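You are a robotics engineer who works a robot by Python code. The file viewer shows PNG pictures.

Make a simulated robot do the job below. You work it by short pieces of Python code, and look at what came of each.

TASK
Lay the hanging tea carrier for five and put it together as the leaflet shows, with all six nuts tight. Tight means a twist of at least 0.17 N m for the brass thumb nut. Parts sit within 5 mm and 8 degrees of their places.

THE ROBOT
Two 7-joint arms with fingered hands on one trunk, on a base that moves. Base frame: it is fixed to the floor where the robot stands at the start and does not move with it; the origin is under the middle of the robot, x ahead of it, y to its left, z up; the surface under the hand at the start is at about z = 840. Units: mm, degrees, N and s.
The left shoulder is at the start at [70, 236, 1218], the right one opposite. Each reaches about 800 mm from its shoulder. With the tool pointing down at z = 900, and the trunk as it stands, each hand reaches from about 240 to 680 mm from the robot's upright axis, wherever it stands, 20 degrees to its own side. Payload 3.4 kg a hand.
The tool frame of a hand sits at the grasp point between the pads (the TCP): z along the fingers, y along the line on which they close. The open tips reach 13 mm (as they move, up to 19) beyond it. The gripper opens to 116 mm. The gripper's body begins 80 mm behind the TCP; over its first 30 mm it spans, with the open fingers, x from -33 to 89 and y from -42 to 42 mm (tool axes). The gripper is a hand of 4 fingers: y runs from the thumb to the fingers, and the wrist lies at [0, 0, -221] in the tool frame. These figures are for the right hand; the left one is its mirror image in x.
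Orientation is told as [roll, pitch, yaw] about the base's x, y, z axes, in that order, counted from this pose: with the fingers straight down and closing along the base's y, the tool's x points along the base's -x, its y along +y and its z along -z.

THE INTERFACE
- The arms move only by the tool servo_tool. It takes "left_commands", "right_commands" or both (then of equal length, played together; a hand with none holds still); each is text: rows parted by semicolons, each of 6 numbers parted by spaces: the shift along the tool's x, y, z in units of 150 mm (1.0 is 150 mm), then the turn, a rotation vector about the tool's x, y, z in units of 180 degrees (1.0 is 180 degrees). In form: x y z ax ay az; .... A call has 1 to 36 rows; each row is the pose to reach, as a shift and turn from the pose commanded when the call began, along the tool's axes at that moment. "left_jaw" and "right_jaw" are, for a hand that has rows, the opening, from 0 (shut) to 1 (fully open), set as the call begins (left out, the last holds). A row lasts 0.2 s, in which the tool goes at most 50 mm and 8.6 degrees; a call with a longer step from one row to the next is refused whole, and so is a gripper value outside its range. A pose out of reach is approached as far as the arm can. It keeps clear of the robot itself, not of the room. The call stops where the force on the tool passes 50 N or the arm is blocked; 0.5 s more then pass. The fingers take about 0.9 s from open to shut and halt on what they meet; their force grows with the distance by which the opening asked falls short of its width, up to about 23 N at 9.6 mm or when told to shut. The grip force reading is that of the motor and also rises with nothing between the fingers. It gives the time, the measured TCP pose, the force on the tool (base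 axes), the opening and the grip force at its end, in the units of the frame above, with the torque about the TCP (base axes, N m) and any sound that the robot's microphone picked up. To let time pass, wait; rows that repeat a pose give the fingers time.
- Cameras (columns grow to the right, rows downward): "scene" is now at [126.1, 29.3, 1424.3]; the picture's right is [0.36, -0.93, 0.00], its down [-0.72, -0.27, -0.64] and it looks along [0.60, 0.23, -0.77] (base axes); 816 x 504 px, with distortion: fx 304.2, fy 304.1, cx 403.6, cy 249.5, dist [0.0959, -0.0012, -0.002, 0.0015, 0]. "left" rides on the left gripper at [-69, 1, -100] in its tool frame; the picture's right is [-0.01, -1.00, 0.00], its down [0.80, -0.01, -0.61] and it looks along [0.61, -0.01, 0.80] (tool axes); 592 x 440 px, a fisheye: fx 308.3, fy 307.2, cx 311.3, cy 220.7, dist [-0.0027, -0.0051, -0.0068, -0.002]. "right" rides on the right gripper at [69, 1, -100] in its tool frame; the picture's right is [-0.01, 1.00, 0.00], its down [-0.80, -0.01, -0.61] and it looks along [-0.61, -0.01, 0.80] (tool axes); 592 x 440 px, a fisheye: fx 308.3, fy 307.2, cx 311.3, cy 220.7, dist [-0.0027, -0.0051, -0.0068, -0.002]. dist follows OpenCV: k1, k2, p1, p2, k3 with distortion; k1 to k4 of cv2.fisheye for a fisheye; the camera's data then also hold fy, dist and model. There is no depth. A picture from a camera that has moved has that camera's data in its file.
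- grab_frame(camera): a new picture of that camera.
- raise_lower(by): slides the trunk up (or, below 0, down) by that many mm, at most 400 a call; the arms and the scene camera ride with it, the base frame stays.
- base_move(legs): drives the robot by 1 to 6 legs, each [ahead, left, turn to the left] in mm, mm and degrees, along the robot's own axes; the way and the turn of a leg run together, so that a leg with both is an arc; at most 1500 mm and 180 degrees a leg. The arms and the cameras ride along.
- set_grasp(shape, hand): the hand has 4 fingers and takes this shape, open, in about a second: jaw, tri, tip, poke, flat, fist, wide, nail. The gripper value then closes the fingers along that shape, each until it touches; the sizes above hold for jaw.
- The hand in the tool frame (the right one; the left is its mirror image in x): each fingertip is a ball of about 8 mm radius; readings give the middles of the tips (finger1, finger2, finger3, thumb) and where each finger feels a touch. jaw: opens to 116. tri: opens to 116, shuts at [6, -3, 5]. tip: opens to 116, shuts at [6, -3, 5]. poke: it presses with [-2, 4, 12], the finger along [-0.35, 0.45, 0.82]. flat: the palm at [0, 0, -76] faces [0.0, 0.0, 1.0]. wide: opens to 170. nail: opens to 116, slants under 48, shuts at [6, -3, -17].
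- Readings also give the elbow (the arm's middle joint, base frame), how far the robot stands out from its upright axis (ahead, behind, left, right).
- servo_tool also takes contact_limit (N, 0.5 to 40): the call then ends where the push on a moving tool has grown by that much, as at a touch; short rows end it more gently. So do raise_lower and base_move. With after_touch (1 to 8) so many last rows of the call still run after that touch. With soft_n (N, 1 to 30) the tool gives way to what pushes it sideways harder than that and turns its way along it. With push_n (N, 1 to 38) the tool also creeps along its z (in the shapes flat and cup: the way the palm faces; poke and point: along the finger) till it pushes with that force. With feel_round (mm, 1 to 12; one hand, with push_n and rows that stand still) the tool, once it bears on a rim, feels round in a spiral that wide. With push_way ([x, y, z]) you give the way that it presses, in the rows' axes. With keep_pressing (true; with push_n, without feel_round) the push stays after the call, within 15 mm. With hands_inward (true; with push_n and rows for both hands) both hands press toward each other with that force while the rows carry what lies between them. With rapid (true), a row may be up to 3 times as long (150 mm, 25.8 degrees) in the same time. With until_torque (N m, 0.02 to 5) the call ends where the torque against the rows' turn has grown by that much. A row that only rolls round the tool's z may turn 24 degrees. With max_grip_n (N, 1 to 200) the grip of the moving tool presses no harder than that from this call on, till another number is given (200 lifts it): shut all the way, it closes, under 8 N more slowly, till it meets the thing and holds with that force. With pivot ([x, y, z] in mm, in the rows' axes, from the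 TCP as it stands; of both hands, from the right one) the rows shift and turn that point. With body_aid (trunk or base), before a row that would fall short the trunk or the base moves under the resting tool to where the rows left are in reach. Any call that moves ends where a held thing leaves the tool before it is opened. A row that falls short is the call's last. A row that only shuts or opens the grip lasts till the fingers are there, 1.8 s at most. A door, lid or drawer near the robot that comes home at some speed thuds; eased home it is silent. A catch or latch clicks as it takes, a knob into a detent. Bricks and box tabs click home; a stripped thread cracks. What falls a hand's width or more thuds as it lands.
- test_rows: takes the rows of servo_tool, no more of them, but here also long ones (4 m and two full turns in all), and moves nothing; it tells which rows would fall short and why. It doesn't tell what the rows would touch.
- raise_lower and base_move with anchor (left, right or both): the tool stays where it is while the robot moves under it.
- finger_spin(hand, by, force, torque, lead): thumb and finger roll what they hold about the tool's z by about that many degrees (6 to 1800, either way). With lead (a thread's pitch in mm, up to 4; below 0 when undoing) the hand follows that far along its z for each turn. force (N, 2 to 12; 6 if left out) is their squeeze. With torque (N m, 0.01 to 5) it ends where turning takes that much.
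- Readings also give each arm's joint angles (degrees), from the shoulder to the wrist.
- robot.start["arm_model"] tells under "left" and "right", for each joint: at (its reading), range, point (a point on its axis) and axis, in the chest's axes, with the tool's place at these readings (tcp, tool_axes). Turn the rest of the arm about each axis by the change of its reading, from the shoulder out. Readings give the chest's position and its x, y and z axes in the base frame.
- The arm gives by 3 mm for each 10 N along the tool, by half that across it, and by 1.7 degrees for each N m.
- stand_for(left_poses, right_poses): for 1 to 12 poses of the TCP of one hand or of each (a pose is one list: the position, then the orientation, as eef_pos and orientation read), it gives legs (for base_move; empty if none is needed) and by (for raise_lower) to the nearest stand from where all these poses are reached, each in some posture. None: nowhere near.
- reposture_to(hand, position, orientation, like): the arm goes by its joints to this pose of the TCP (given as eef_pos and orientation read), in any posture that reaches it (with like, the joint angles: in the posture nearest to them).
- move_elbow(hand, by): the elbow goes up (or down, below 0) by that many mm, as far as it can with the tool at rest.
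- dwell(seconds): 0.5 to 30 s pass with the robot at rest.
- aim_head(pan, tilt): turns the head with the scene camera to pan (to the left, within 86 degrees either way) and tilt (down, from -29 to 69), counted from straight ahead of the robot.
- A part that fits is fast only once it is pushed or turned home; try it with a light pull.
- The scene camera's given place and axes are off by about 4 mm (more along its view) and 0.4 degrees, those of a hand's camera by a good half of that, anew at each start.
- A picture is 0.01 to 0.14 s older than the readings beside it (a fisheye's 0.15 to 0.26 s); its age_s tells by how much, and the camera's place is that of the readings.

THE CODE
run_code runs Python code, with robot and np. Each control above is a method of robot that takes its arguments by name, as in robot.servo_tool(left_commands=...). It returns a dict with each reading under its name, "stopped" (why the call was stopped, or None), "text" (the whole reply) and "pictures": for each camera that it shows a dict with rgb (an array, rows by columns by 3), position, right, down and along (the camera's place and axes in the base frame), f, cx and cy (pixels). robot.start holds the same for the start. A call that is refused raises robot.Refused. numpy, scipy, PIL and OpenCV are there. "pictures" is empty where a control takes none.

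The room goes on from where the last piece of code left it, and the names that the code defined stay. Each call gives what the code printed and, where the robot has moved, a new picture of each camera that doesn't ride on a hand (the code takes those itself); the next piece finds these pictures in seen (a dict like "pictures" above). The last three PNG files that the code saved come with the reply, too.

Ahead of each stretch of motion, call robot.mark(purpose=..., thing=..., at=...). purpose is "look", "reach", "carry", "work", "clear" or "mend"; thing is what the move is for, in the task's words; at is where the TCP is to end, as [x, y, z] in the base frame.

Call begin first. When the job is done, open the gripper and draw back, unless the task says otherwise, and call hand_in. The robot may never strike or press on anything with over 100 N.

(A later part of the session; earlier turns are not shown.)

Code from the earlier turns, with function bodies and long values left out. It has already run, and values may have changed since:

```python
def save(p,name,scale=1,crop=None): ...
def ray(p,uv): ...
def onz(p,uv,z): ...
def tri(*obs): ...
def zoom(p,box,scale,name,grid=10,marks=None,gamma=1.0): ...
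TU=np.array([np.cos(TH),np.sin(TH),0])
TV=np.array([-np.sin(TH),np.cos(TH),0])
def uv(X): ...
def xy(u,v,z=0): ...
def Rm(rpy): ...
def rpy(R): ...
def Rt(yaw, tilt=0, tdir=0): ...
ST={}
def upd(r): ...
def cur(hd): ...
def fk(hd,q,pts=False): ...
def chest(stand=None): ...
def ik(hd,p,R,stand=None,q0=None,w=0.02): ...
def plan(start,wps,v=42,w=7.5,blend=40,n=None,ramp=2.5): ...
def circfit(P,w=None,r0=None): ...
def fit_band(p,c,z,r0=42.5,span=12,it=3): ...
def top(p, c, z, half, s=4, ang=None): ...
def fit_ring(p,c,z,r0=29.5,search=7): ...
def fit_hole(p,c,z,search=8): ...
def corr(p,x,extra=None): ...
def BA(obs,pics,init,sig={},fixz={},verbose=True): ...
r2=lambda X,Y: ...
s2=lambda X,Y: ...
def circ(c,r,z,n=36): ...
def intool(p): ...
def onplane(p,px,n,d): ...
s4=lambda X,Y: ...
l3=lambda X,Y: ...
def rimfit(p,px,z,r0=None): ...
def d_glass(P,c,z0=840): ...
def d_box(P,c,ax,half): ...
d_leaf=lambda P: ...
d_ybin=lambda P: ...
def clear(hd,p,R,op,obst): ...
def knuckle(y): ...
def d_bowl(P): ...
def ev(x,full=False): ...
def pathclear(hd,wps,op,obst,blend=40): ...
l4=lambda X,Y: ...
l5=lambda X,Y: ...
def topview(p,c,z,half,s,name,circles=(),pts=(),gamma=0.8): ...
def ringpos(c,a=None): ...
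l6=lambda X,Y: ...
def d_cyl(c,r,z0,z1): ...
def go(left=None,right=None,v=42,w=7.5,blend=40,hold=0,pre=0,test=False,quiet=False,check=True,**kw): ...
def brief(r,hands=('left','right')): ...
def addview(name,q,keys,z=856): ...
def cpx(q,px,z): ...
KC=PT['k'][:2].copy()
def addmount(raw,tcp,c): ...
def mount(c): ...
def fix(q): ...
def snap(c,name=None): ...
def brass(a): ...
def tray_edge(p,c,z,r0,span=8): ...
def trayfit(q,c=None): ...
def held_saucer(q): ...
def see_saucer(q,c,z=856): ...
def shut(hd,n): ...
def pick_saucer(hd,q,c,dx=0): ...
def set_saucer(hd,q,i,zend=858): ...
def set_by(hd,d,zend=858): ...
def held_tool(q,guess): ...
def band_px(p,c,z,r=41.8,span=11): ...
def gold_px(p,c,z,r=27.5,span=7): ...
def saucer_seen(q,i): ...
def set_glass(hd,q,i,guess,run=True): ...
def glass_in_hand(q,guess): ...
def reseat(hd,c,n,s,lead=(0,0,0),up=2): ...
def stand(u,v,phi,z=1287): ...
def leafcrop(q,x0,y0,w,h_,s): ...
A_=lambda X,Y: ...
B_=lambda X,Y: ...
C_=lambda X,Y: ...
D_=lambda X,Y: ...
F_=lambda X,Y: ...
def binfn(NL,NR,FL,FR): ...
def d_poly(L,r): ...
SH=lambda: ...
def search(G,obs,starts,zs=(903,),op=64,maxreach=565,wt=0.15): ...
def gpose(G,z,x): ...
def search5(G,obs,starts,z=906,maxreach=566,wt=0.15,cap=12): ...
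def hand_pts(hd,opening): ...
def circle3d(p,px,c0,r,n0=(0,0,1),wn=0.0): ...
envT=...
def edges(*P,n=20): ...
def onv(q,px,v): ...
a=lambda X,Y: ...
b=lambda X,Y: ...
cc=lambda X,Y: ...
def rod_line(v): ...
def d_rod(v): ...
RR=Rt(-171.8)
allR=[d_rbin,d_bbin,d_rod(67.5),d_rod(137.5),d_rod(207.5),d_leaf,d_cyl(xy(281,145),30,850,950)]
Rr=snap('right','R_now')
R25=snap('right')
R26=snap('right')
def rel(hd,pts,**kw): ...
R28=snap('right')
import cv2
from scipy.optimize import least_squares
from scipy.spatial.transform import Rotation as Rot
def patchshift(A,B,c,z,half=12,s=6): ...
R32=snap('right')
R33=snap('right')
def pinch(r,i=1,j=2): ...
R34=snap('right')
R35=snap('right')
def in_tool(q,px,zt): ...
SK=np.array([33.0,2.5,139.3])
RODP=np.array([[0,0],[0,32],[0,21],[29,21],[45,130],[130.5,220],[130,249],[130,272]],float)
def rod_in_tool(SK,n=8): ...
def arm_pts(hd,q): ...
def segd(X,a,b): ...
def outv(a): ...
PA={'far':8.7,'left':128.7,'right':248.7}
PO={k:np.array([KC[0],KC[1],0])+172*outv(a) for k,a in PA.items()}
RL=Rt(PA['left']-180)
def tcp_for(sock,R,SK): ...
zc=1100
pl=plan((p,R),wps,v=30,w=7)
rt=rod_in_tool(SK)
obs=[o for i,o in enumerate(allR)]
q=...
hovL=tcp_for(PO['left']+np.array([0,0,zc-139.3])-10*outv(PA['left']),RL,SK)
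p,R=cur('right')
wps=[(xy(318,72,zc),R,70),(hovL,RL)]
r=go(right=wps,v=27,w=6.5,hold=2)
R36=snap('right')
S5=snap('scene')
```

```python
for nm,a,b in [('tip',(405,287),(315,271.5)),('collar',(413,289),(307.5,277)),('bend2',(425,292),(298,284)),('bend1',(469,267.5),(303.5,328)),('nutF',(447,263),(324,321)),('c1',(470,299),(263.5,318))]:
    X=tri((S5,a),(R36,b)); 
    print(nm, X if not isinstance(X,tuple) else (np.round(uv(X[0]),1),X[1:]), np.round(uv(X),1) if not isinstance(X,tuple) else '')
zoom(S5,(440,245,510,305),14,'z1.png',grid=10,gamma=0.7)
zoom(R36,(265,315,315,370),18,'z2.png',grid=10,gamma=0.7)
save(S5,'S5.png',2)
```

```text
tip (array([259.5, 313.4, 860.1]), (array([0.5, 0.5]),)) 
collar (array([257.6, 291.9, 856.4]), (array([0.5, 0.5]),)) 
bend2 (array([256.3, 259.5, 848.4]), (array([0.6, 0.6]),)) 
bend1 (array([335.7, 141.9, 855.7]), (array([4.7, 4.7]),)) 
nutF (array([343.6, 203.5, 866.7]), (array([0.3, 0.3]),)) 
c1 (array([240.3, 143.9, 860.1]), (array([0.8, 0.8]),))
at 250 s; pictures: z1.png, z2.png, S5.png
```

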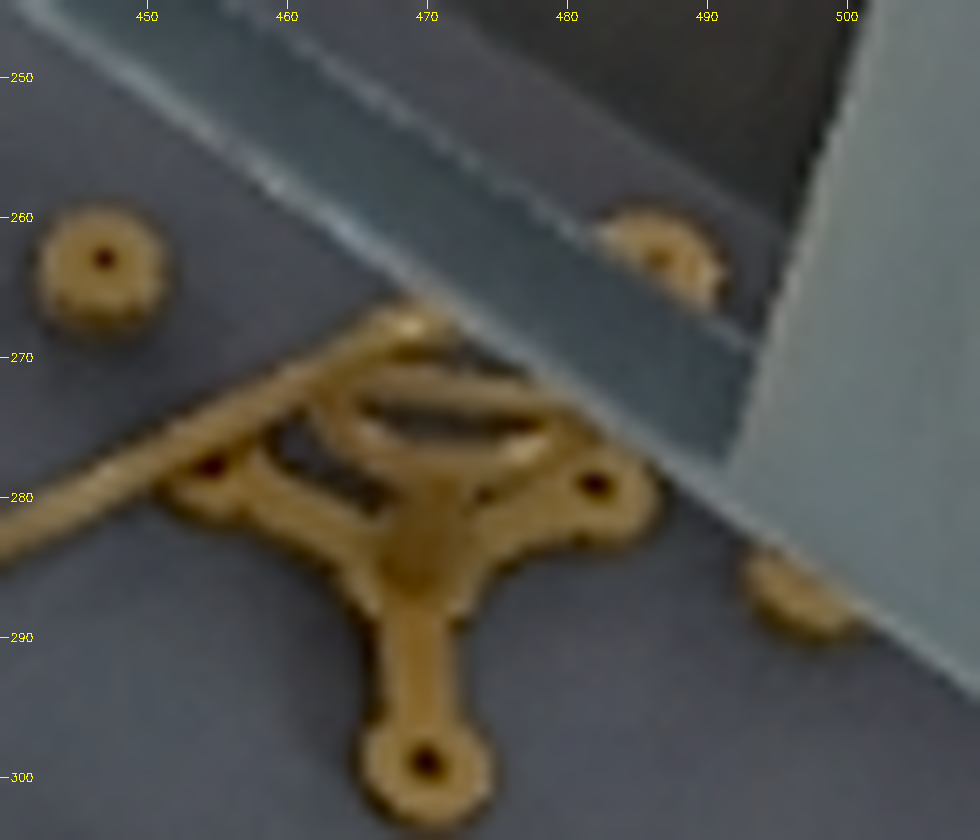

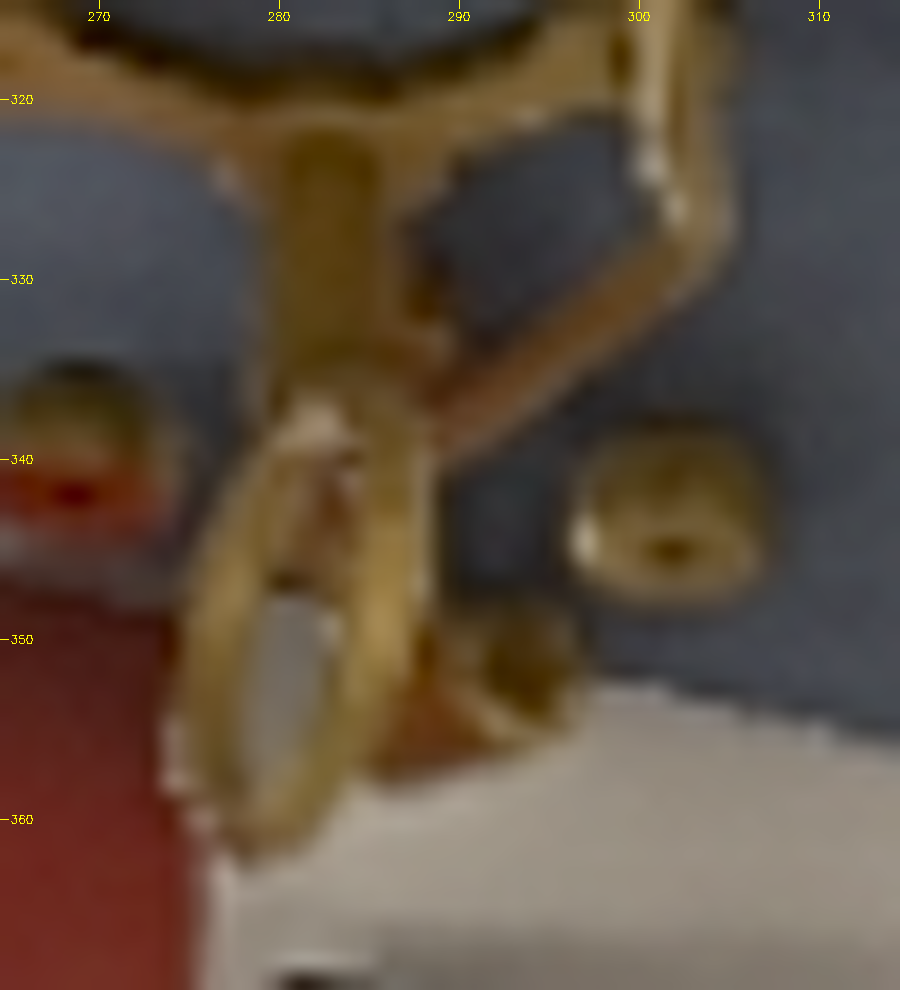

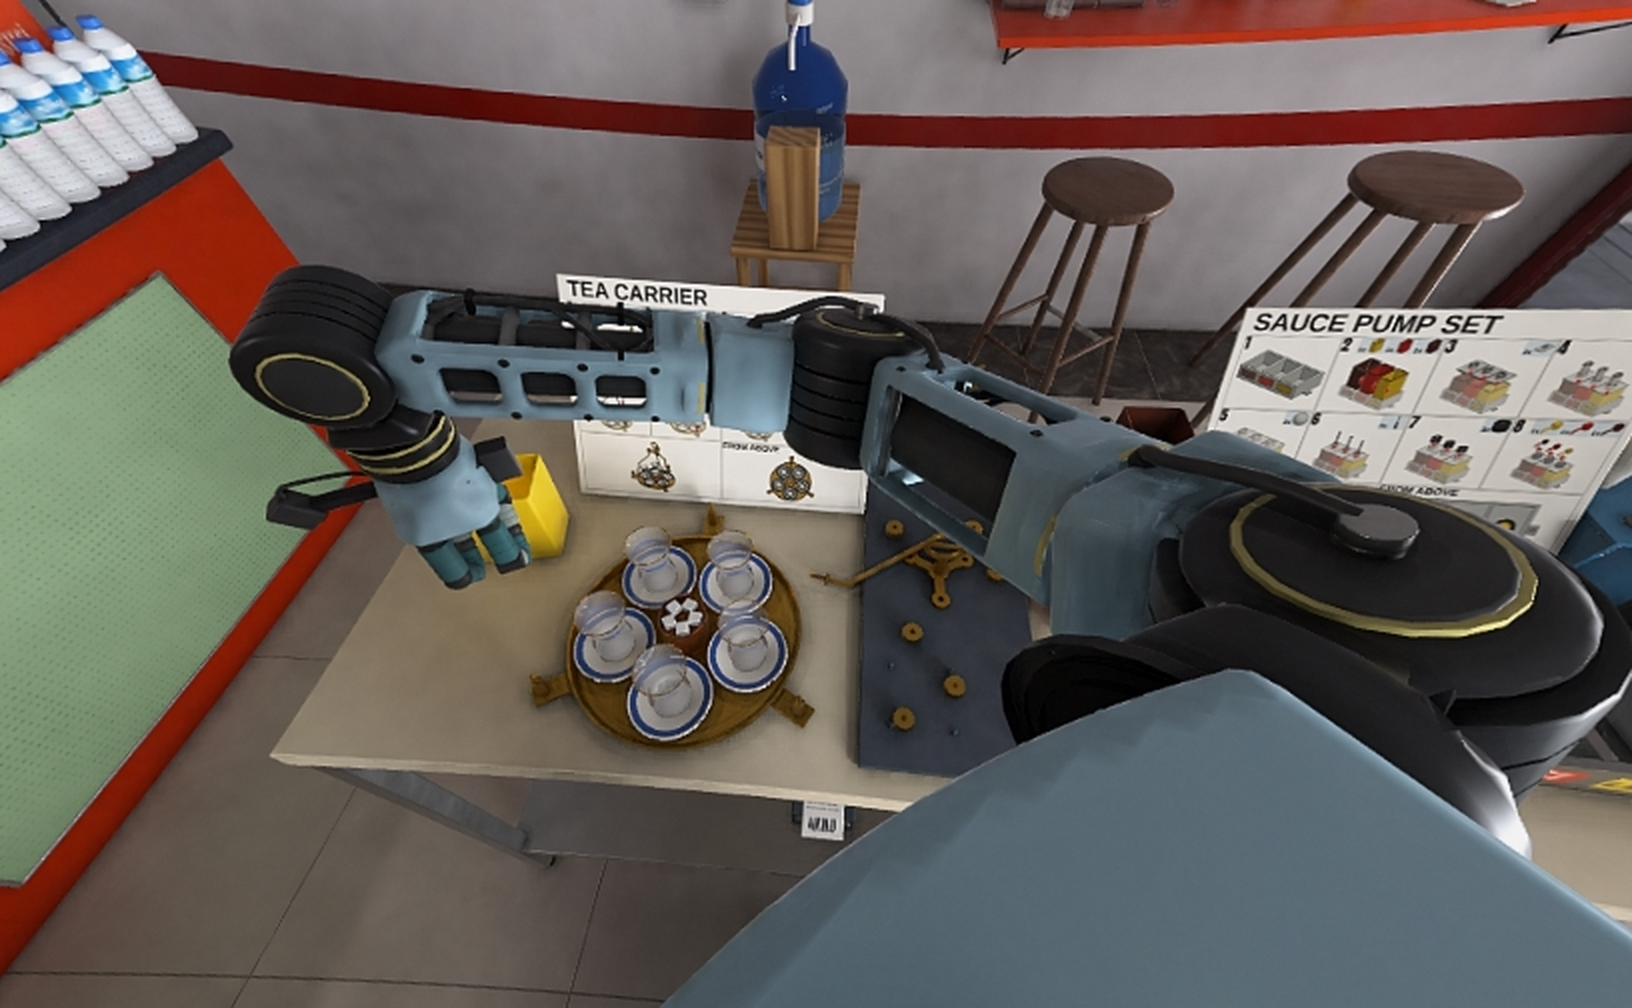

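```python
from PIL import Image
def crop(q,box,s,g=0.7):
    a=np.asarray(q['rgb'])[box[1]:box[3],box[0]:box[2]].astype(float)/255
    return cv2.resize((a**g*255).astype(np.uint8),None,fx=s,fy=s,interpolation=cv2.INTER_CUBIC)
ims=[crop(q,(292,200,338,260),8) for q in (R26,R33,R34,R35)]
Image.fromarray(np.hstack(ims)).save('z1.png')
def shift(A,B,box):
    ga=cv2.cvtColor(np.asarray(A['rgb']),cv2.COLOR_RGB2GRAY).astype(np.float32)[box[1]:box[3],box[0]:box[2]]
    gb=cv2.cvtColor(np.asarray(B['rgb']),cv2.COLOR_RGB2GRAY).astype(np.float32)[box[1]:box[3],box[0]:box[2]]
    W=np.eye(2,3,dtype=np.float32); cc,W=cv2.findTransformECC(ga,gb,W,cv2.MOTION_TRANSLATION,(3,100,1e-6),None,3); return np.round(W[:,2].astype(float),2),round(cc,3)
for nm,q in (('R34',R34),('R35',R35)):
    print(nm,'L',shift(R33,q,(268,222,300,250)),'R',shift(R33,q,(328,222,358,250)))
def width(q,y0,y1):
    a=np.asarray(q['rgb']).astype(float)[y0:y1,298:330].mean(0); s=a[:,0]-a[:,2]; return np.round(s).astype(int)
for q in (R33,R34,R35): print(width(q,190,200), width(q,228,234))
```

```text
R34 L (array([-0.2, -0.3]), 0.982) R (array([ 0.1, -0. ]), 0.994)
R35 L (array([-0.4, -0.6]), 0.986) R (array([ 0.1, -0. ]), 0.993)
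[-8 -7 -7 -7 -7 -7 -7 -2 10 28 42 48 49 50 49 50 50 50 51 53 56 58 51 33 11 -3 -8 -8 -8 -8 -8 -8] [-38 -37 -36 -34 -34 -34 -34 -33 -33 -33 -28 -14   7  26  36  39  40  38  34  23   6  -6 -12 -14 -16 -16 -16 -17 -17 -17 -17 -17]
[-7 -7 -6 -7 -6 -7 -6 -1 11 29 43 50 52 52 52 53 53 53 54 56 58 58 48 29  8 -4 -8 -9 -8 -8 -8 -8] [-37 -36 -36 -35 -34 -34 -33 -33 -33 -32 -26 -11  10  27  36  40  40  38  34  23   7  -6 -12 -15 -16 -16 -16 -16 -17 -17 -17 -16]
[-6 -6 -7 -6 -7 -7 -6 -1 11 27 39 45 47 48 48 48 48 48 49 51 54 55 45 27  7 -4 -8 -8 -8 -8 -7 -7] [-35 -34 -33 -32 -32 -32 -31 -31 -30 -30 -25 -11   8  25  34  37  38  37  34  25  12  -1  -9 -13 -14 -14 -14 -14 -15 -15 -15 -16]
at 250 s; pictures: z1.png
```

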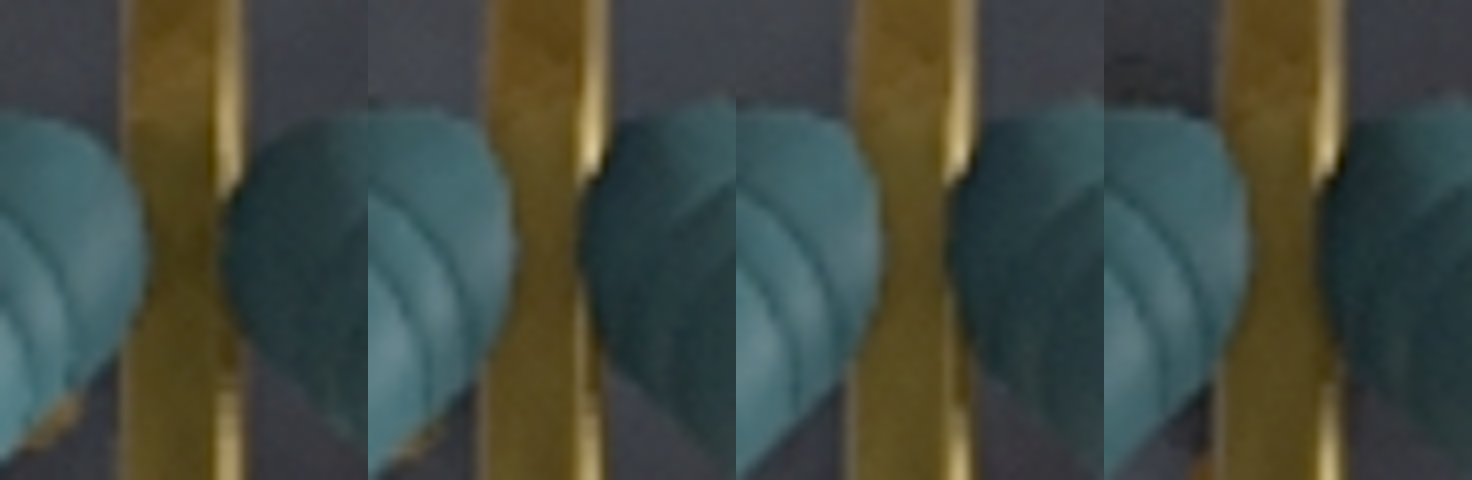

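```python
RG=Rt(-82)
hv=xy(285,135,1065)
robot.mark(purpose='mend',thing='fallen rod',at=[float(x) for x in hv])
r=go(right=[(xy(240,275,1090),Rt(-72))],right_jaw=50/116)
R37=snap('right'); S6=snap('scene')
r=go(right=[(hv,RG)])
R38=snap('right'); S7=snap('scene')
save(R37,'R37.png',2); save(R38,'R38.png',2)
zoom(S7,(395,230,535,340),8,'z1.png',grid=10,gamma=0.7)
```

```text
right pos [526.6, 354.7, 1087.7] rpy [0.1, 0.1, -71.7] F [-0.2, 0.5, -1.0] T [0.01, -0.01, 0.02] w 50.3 gf 0.0 q [51, 80, -56, 121, 82, -89, 74]
  t 253.5 chest z 1353.6 []
right pos [591.8, 221.5, 1063.6] rpy [-0.2, 0.0, -82.4] F [-0.4, 0.7, -0.2] T [0.0, -0.02, 0.02] w 50.3 gf 0.1 q [49, 106, -68, 118, 91, -69, 60]
  t 255.4 chest z 1355.7 []
at 255 s; pictures: scene, R37.png, R38.png, z1.png
```

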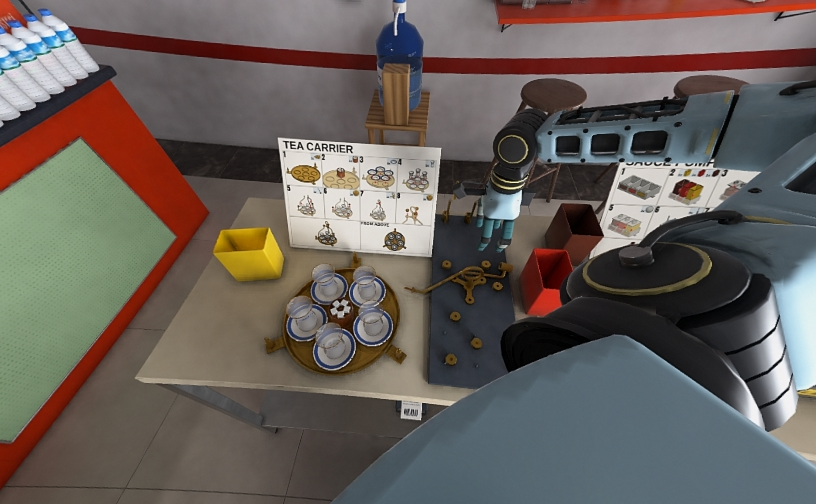

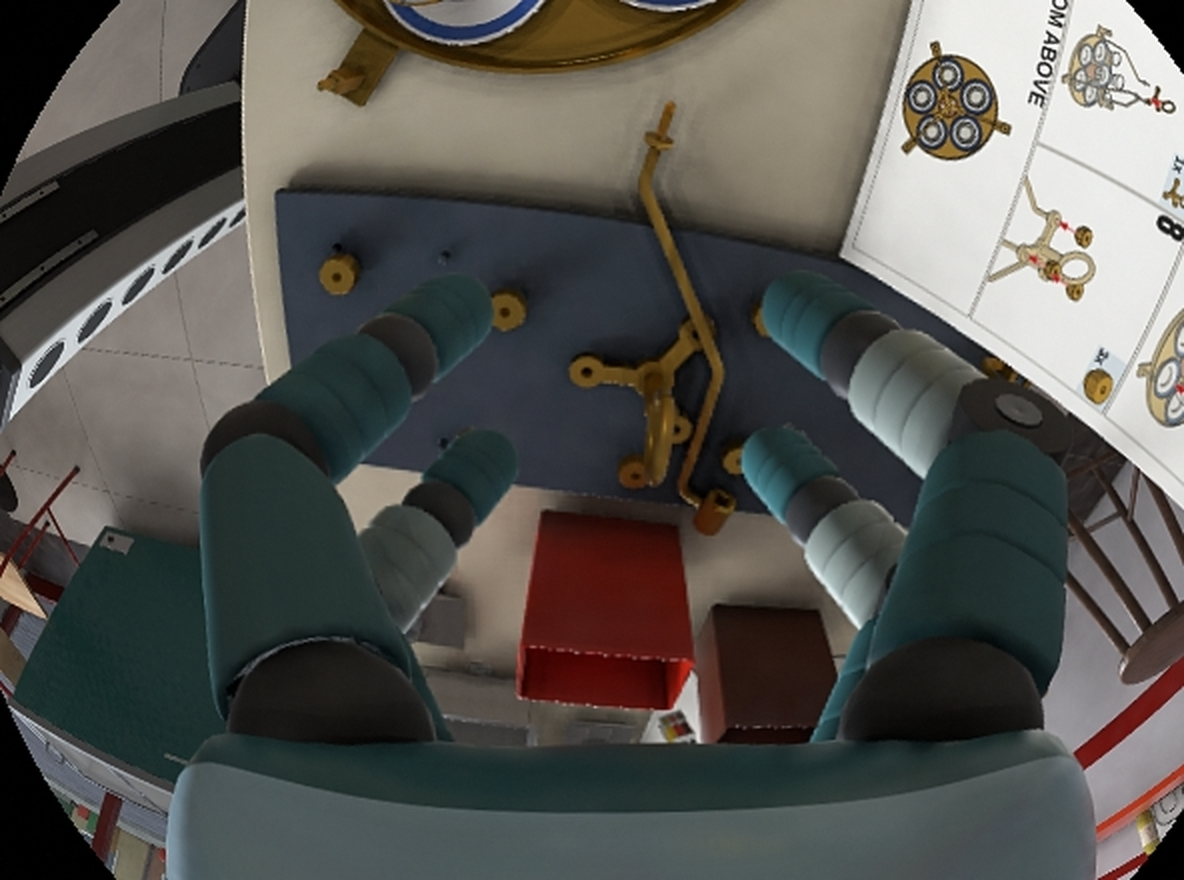

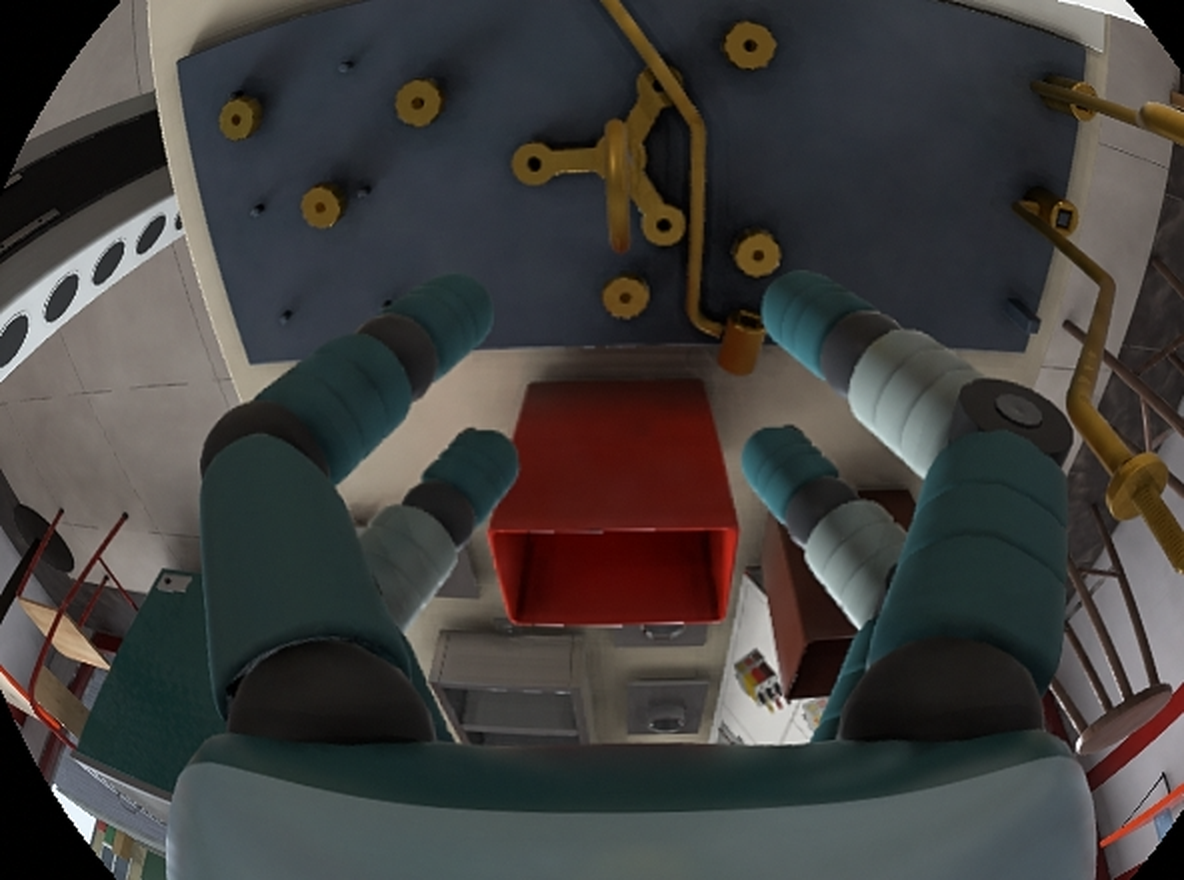

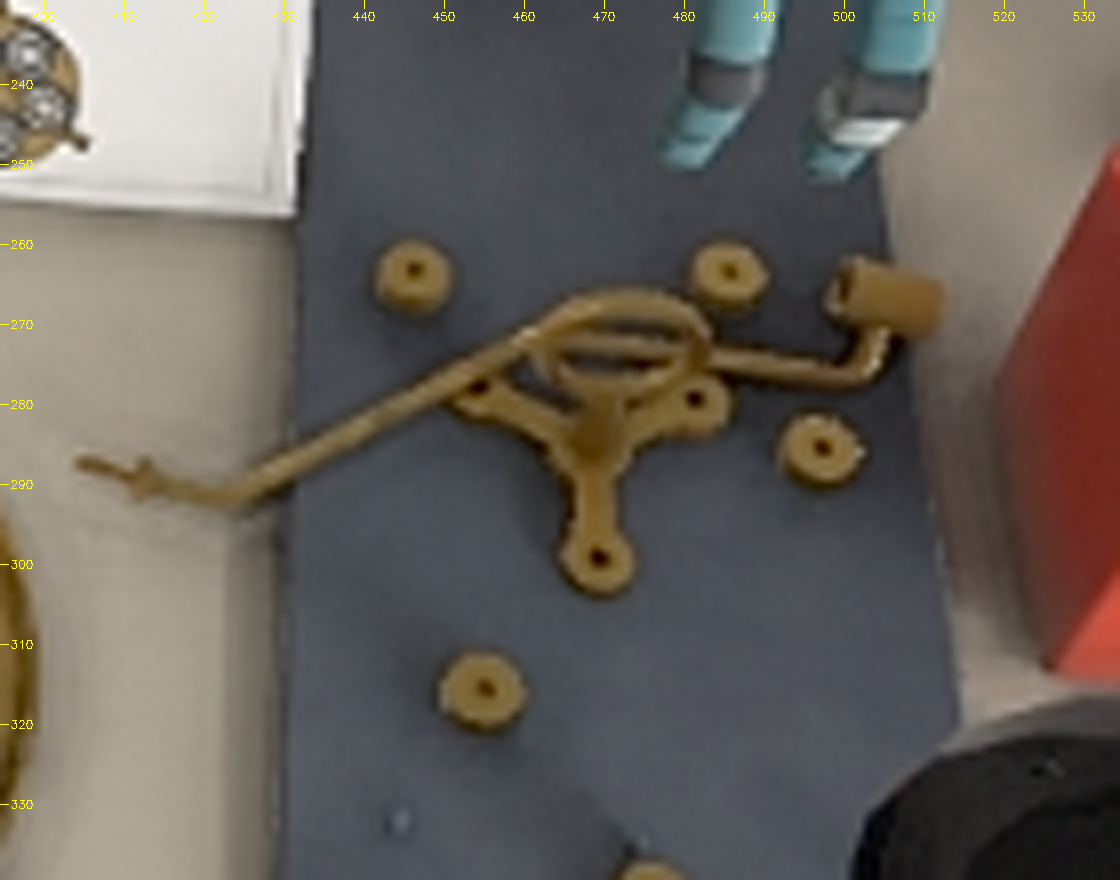

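```python
zoom(R38,(290,0,400,200),5,'z1.png',grid=10,gamma=0.7)
zoom(R37,(300,40,390,280),5,'z2.png',grid=10,gamma=0.7)
zoom(R38,(335,140,395,195),16,'z3.png',grid=10,gamma=0.6)
```

```text
at 255 s; pictures: z1.png, z2.png, z3.png
```

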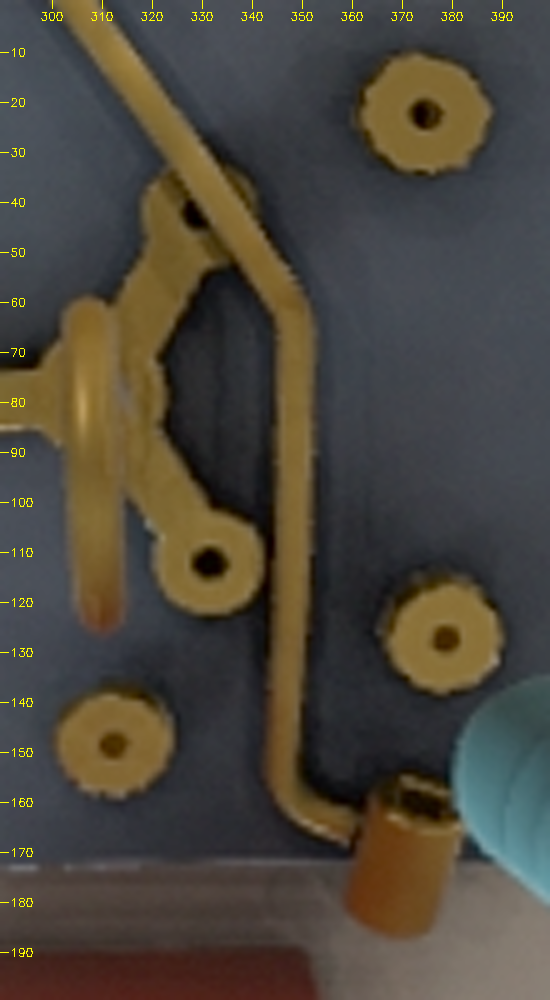

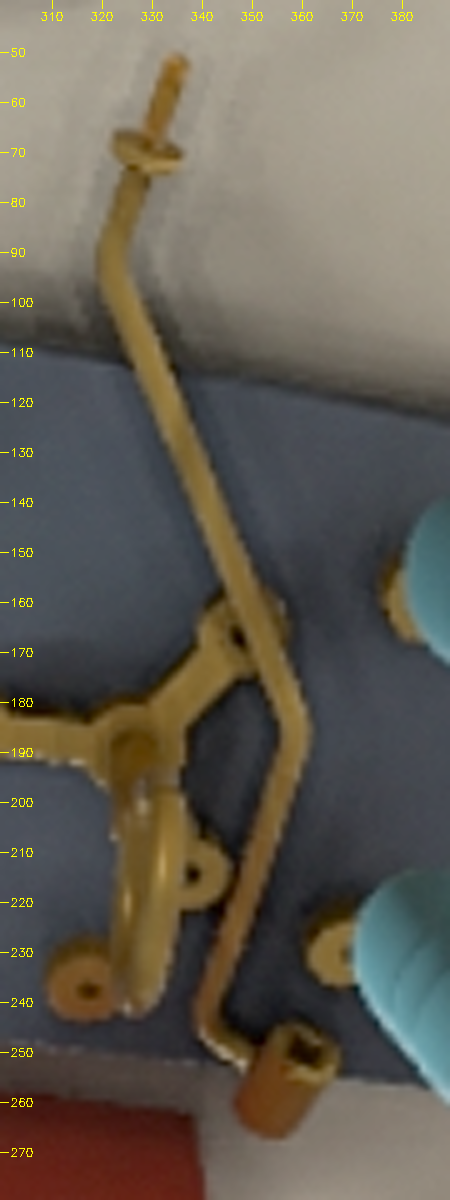

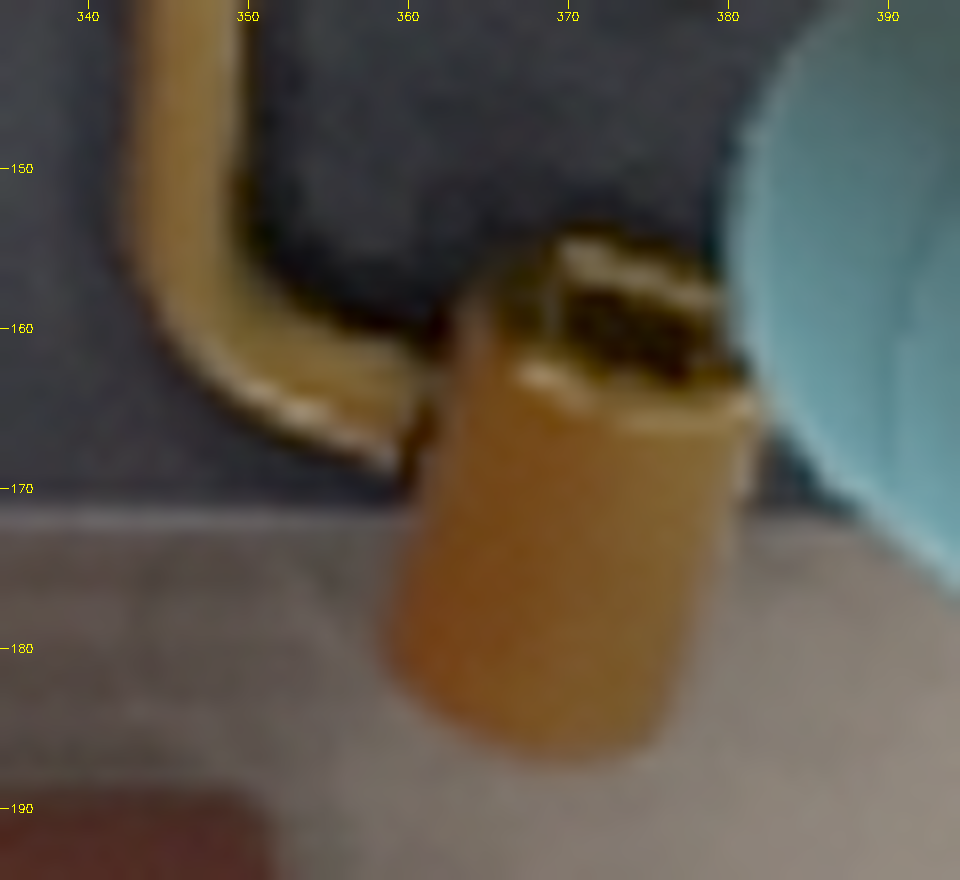

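```python
from scipy.ndimage import map_coordinates
def yel(q):
    a=np.asarray(q['rgb']).astype(float); return (a[...,0]-a[...,2])
def centre_at(q,px,dirv,half=8):
    d=np.array(dirv,float); d/=np.linalg.norm(d); n=np.array([-d[1],d[0]]); Y=yel(q)
    s=np.arange(-half,half+.01,0.1); prof=0
    for t in (-1.5,-0.5,0.5,1.5):
        P=np.array(px)[None]+s[:,None]*n+t*d; prof=prof+map_coordinates(Y,[P[:,1],P[:,0]],order=1,mode='nearest')/4
    m=np.argmax(prof*np.exp(-(s/6)**2)); pk=prof[m]
    lo=m; 
    bl=prof[:8].mean(); br=prof[-8:].mean()
    while lo>0 and prof[lo]>(pk*0.8+bl)/2: lo-=1
    hi=m
    while hi<len(s)-1 and prof[hi]>(pk*0.8+br)/2: hi+=1
    return np.array(px)+n*(s[lo]+s[hi])/2, s[hi]-s[lo]
OB=[]
for q,seg,pts,dv in [(R38,'low',[(348.7,72),(348.6,85),(348.4,97),(347.3,130),(346.6,142)],(0,1)),(R38,'dia',[(308,4),(314,12),(320,21),(343,53)],(0.6,0.8)),
                     (R37,'dia',[(331,118),(336,130),(342,144),(355,176)],(0.38,0.92)),(R37,'low',[(355.5,196),(352,206),(345,229),(342.5,237)],(-0.3,0.95)),
                     (S7,'dia',[(434,286.5),(440,283.2),(445,280.5)],(0.88,-0.47)),(S7,'low',[(488,274.7),(493,275.4),(497,276)],(1,0.12))]:
    for p_ in pts:
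        c,w=centre_at(q,p_,dv,8 if q is not S7 else 4); OB.append((q,seg,c)); print(seg,np.round(c,2),round(w,1),end='; ')
    print()
OP=[(R38,'st',(373.7,160)),(R38,'sb',(367.8,180.5)),(R37,'st',(360.5,250)),(R37,'sb',(353.5,261.5)),(R37,'tip',(335,52)),(R37,'col',(329,70)),(S7,'tip',(404.3,287.2)),(S7,'col',(412.3,289.5)),(S7,'st',(500.3,265.3)),(S7,'sb',(510.5,268.3)),(R36,'tip',(315,271.5)),(R36,'col',(307.5,277))]
OB+=[(R38,'foot',np.array((357,164.8))),(R37,'top',np.array((324.5,80))),(S7,'foot',np.array((504.5,272.5)))]
sh0=np.array([29,21,45,130,130.5,220,249,272,32.])
def rodpts(x):
    Rr_=Rot.from_rotvec(x[3:6]).as_matrix(); s=x[6:]
    D={'sb':(0,0),'st':(0,s[8]),'f0':(0,s[1]),'f1':(s[0],s[1]),'b1':(s[2],s[3]),'b2':(s[4],s[5]),'col':(s[4],s[6]),'tip':(s[4],s[7])}
    return {k:x[:3]+Rr_@np.array([a,0,b]) for k,(a,b) in D.items()},Rr_
SEG={'low':('f1','b1'),'dia':('b1','b2'),'foot':('f0','f1'),'top':('b2','col')}
def res(x):
    P,_=rodpts(x); o=[]
    for q,seg,c in OB:
        a,b=P[SEG[seg][0]],P[SEG[seg][1]]; d=np.asarray(ray(q,c)).reshape(3); n=np.cross(b-a,d); n/=np.linalg.norm(n)
        o.append((a-np.array(q['position']))@n/(0.5 if q is not S7 else 1.0))
    for q,k,c in OP:
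        d=np.asarray(ray(q,c)).reshape(3); v=P[k]-np.array(q['position']); o+=list((v-d*(v@d))/(1.2 if q in (R37,R38) and False else 1.5))
    o+=list((x[6:]-sh0)/4)
    return np.array(o)
Z=np.array([0,0,1.]); tu=np.append(TU[:2],0); tv=np.append(TV[:2],0)
R0_=np.column_stack([-tu,np.cross(tv,-tu),tv])
x0=np.concatenate([xy(345,15,862),Rot.from_matrix(R0_).as_rotvec(),sh0])
OPi=OP
def res(x):
    P,_=rodpts(x); o=[]
    for q,seg,c in OB:
        a,b=P[SEG[seg][0]],P[SEG[seg][1]]; d=np.asarray(ray(q,c)).reshape(3); n=np.cross(b-a,d); n/=np.linalg.norm(n)
        o.append((a-np.array(q['position']))@n/(0.5 if q is not S7 else 1.0))
    for q,k,c in OPi:
        d=np.asarray(ray(q,c)).reshape(3); v=P[k]-np.array(q['position']); o+=list((v-d*(v@d))/1.5)
    o+=list((x[6:]-sh0)/4)
    return np.array(o)
f=least_squares(res,x0); XR=f.x; P,RF=rodpts(XR)
print(np.round(XR[6:],1), np.round(f.fun,1))
for k,v in P.items(): print(k,np.round(uv(v),1))
print('normal',np.round([RF[:,1]@tu,RF[:,1]@tv,RF[2,1]],2))
for nm,a,b,c in [('nE',(378.7,127.3),None,None),('nD',(312.3,148.5),None,None),('nF',(374.7,22.3),None,None)]:
    print(nm,np.round(uv(onz(R38,a,868)),1))
print('c2',np.round(uv(tri((R38,(331.3,112.2)),(R37,(338.3,214.3)))[0]),1),'nD',np.round(uv(tri((R38,(312.3,148.5)),(R37,(317.5,237.5)))[0]),1))
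```

```text
low [348.6  72. ] 7.7; low [348.6  85. ] 7.5; low [348.4  97. ] 7.2; low [347.2 130. ] 6.9; low [346.4 142. ] 6.7; 
dia [307.8   4.2] 7.6; dia [313.8  12.2] 7.6; dia [320.  21.] 7.5; dia [342.5  53.4] 7.8; 
dia [331.9 117.6] 6.5; dia [336.8 129.7] 6.6; dia [342.6 143.8] 6.4; dia [355.4 175.8] 6.5; 
low [355.9 196.1] 6.1; low [352.8 206.2] 6.0; low [345.1 229. ] 5.8; low [342.2 236.9] 5.5; 
dia [433.8 286.1] 3.7; dia [439.8 282.9] 3.9; dia [444.9 280.2] 3.8; 
low [488.  274.6] 3.7; low [493.  275.6] 3.9; low [497.  276.1] 3.7; 
[ 30.4  16.1  46.6 129.2 131.8 222.9 249.5 271.1  29.3] [ 0.4  0.9  1.4  1.6  1.   0.6  0.6  0.3  0.2 -0.  -0.3 -0.6 -0.7 -1.6 -1.2 -1.4 -2.1 -0.4 -0.   0.3  1.3  0.6  0.5 -0.2 -0.7 -0.  -0.1  0.6 -0.3 -0.1  0.5
 -0.3  0.8  0.3  0.2  0.1  0.   0.   0.1 -0.1  0.  -0.3 -0.3 -0.  -0.1  0.2 -0.   0.1  0.5  0.1 -0.6 -0.5 -0.4 -0.3 -1.  -0.  -0.6 -0.  -0.3 -0.9 -0.3 -0.3
  0.3 -1.2  0.4 -0.2  0.3  0.7  0.1 -0.2 -0.7]
sb [348.   26.1 857.8]
st [351.9  54.8 861.9]
f0 [350.1  41.8 860. ]
f1 [321.3  46.9 851.9]
b1 [320.9 160.6 863.4]
b2 [252.4 266.7 853.7]
col [255.9 292.8 857.4]
tip [258.8 314.  860.5]
normal [-0.3 -0.1  0.9]
nE [353.   94.8 868. ]
nD [284.6  70.7 868. ]
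nF [343.9 202.4 868. ]
c2 [305.6 106.1 852.7] nD [284.5  67.  859.8]
at 255 s; pictures: none, as the robot has not moved
```

```python
def d_lying(X):
    P_=rodpts(XR)[0]; L=[P_[k] for k in ('f0','f1','b1','b2','tip')]
    return np.minimum(np.min([segd(X,L[i],L[i+1]) for i in range(4)],axis=0)-3.5, segd(X,P_['sb'],P_['st'])-10.5)
OBS2=[allR[0],allR[1],allR[3],allR[4],allR[5],allR[6]]
wps=[(xy(320,135,1150),Rt(-110),50),(xy(489,137,1150),RR,40),(xy(489,137,1096),RR)]
print(pathclear('right',wps,50,OBS2))
robot.mark(purpose='reach',thing='second rod',at=[float(x) for x in xy(489,137,988.8)])
r=go(right=wps,right_jaw=30/116)
r=robot.raise_lower(by=-62); upd(r); brief(r,('right',))
R39=snap('right'); save(R39,'R39.png',2)
```

```text
[131.3 220.4  12.3  31.2  66.9 100.7]
right pos [792.8, 252.9, 1097.4] rpy [-0.1, 0.1, -171.7] F [-0.5, -0.7, -0.8] T [0.02, 0.01, 0.01] w 29.6 gf 0.1 q [59, 67, -48, 53, 73, -94, 116]
  t 259.2 chest z 1355.6 []
right pos [792.2, 253.0, 1036.9] rpy [-0.1, 0.1, -171.7] F [-0.9, 0.0, -0.6] T [0.0, 0.02, 0.0] w 29.6 gf 0.1 q [59, 68, -48, 54, 73, -94, 116]
  t 260.5 chest z 1293.7 []
at 261 s; pictures: scene, R39.png
```

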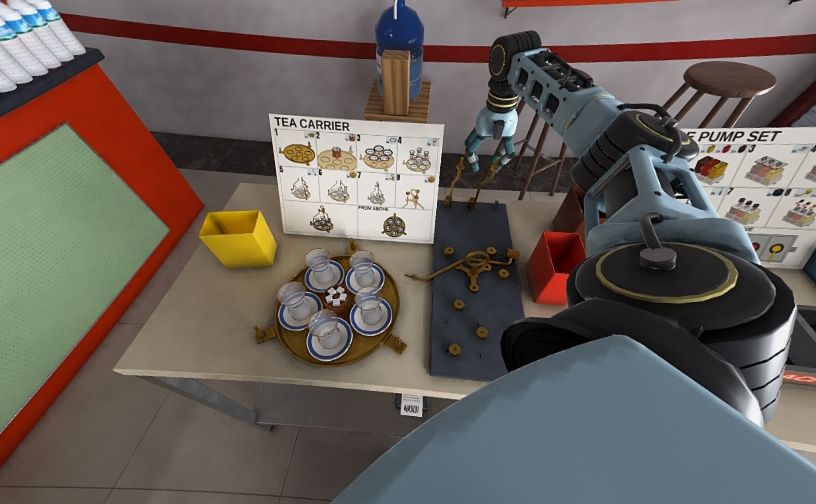

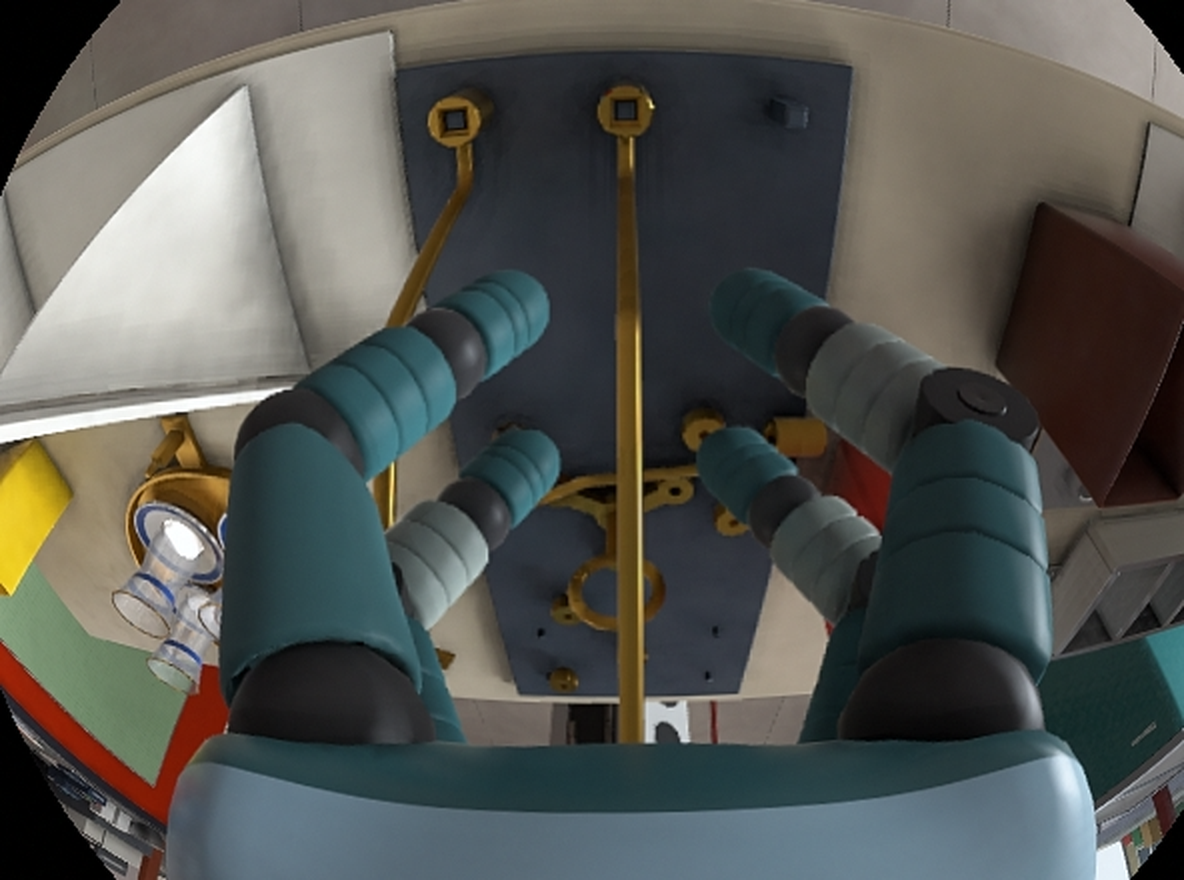

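```python
def pshift(A,cA,B,cB,z,half=11,s=6):
    a=top(A,cA,z,half,s); b=top(B,cB,z,half,s)
    f=lambda a:(a[...,0].astype(np.float32)-a[...,2].astype(np.float32))
    W=np.eye(2,3,dtype=np.float32)
    cc,W=cv2.findTransformECC(f(a),f(b),W,cv2.MOTION_TRANSLATION,(3,200,1e-6),None,5)
    return np.array([-W[1,2]/s,-W[0,2]/s],float),cc     # (du,dv) of B's feature against A's
cA0=uv(onz(R32,(315,63.5),883)); cA1=uv(onz(R32,(212,70.5),883)); print(cA0,cA1)
def holder_pose(q,k=0):
    s0,c0=pshift(R32,xy(*cA0[:2])[:2],q,xy(cA0[0],cA0[1]+70*k)[:2],883)
    s1,c1=pshift(R32,xy(*cA1[:2])[:2],q,xy(cA1[0],cA1[1]+70*k)[:2],883)
    t=uv(q['tcp'][0]); H=q['position'][2]-883
    dz=-(s1[1]-s0[1])/70*H
    du=-(s0[0]+s1[0])/2+33*dz/H
    return np.round([t[0],t[2],du,dz],2), np.round([c0,c1],2)
for nm,q in [('Rr',Rr),('R25',R25),('R26',R26),('R28',R28),('R32',R32),('R33',R33)]: print(nm,holder_pose(q))
print('R39',holder_pose(R39,1))
```

```text
[527.2  66.2 883. ] [526.9 135.1 883. ]
Rr (array([ 490.1, 1036. ,    0.2,   -1.8]), array([1., 1.]))
R25 (array([490.7, 989.6,  -0.4,  -2.6]), array([1., 1.]))
R26 (array([490.9, 989.4,  -1.6,  -1.1]), array([1., 1.]))
R28 (array([486.9, 986.9,   0.2,  -1.2]), array([1., 1.]))
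R32 (array([488.7, 987.8,  -0. ,  -0. ]), array([1., 1.]))
R33 (array([489.8, 988.3,  -0.4,  -2. ]), array([1., 1.]))
R39 (array([ 487.6, 1036.9,    0.3,   -2.5]), array([1., 1.]))
at 261 s; pictures: none, as the robot has not moved
```

```python
r=rel('right',[(0.1,0,3),(0.4,0,12),(0.8,0,26),(1.2,0,39),(1.4,0,46),(1.4,0,48.1),(1.4,0,48.1)],right_jaw=18/116)
R40=snap('right'); hp,cc=holder_pose(R40,1); print(hp,cc,'s',0.701*(hp[0]+hp[2])+0.713*hp[1])
print(r['right_fingertips'])
zoom(R40,(270,190,360,280),10,'z1.png',grid=10,gamma=0.7)
```

```text
right pos [794.6, 252.7, 987.8] rpy [-0.1, 0.1, -171.7] F [0.1, 0.3, 0.6] T [0.0, -0.01, -0.03] w 18.0 gf 0.1 q [55, 65, -48, 49, 73, -88, 115]
  t 262.1 chest z 1293.9 []
[490.  987.8  -0.5  -0.2] [1. 1.] s 1047.41987
[[19.1, 16.2, 4.6], [-19.2, 17.5, 5.1], [-18.6, -17.5, 4.2], [18.7, -16.8, 5.1]]
at 262 s; pictures: scene, z1.png
```

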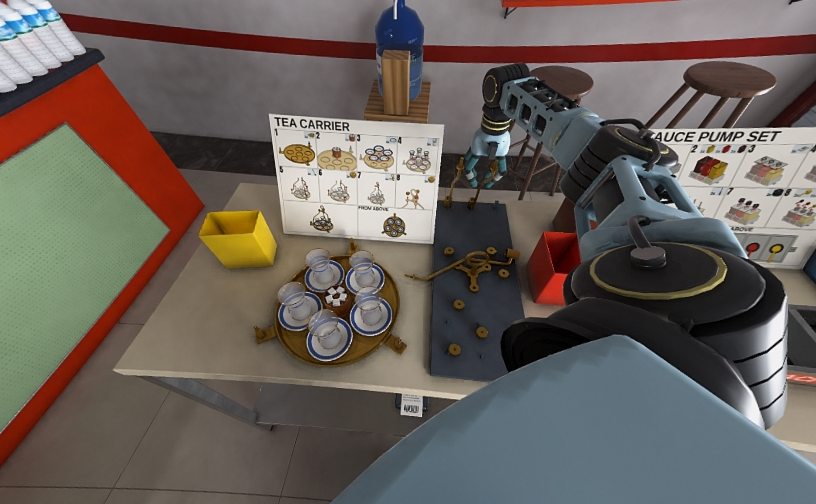

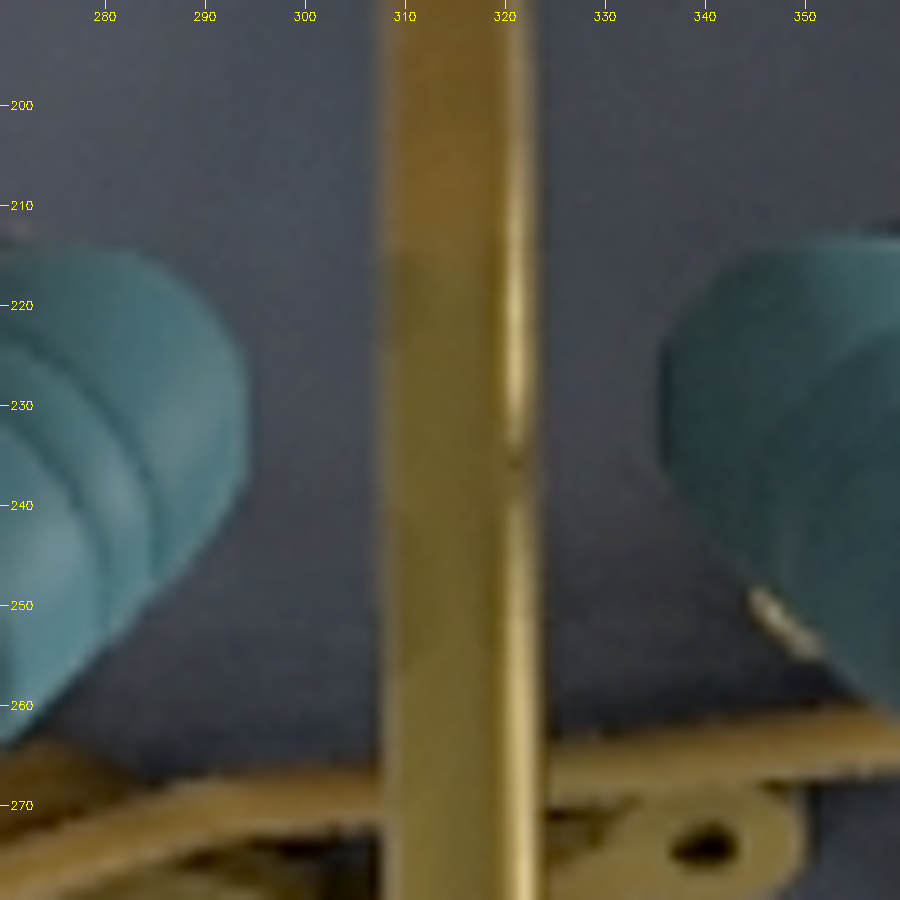

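```python
r=rel('right',[(0.0,0.0,-0.6)]*7,right_jaw=0.0,max_grip_n=200)
print(r['right_fingertips'], r.get('right_touch'), r.get('right_mean force'),'deep by',pinch(r))
R41=snap('right'); hp,cc=holder_pose(R41,1); print(hp,cc,'s',0.701*(hp[0]+hp[2])+0.713*hp[1])
def gap(q,y0=228,y1=234):
    a=np.asarray(q['rgb']).astype(float)[y0:y1,298:332].mean(0); s=a[:,0]-a[:,2]; m=np.argmax(s)
    if s[m]<=0: return 0.
    i=m
    while s[i]>0: i-=1
    j=m
    while s[j]>0: j+=1
    return round((j-1+s[j-1]/(s[j-1]-s[j]))-(i+s[i]/(s[i]-s[i+1])),2)
print('gap',gap(R41),gap(R33),gap(R35))
Image.fromarray(np.hstack([crop(q,(275,200,355,270),8) for q in (R41,R33)])).save('z1.png')
```

```text
right pos [793.1, 254.5, 988.9] rpy [-0.1, 0.2, -171.7] F [1.0, 0.2, -1.9] T [-0.01, -0.04, -0.01] w 0.2 gf 23.2 q [54, 65, -48, 50, 73, -87, 115]
  t 265.1 chest z 1293.9 ['right_touch: [-, [-18.1, 2.4, 3.7], [-17.8, -4.3, 4.1], -]']
[[19.6, 6.4, 4.5], [-19.3, 7.3, 3.5], [-19.5, -8.6, 3.8], [18.4, -2.2, 2.7]] [None, [-18.1, 2.4, 3.7], [-17.8, -4.3, 4.1], None] [-0.09, 0.01, -1.21] deep by [0.7, 0.98]
[488.8 988.9   0.3  -2.2] [1. 1.] s 1047.93078
gap 8.23 8.84 9.32
at 265 s; pictures: scene, z1.png
```

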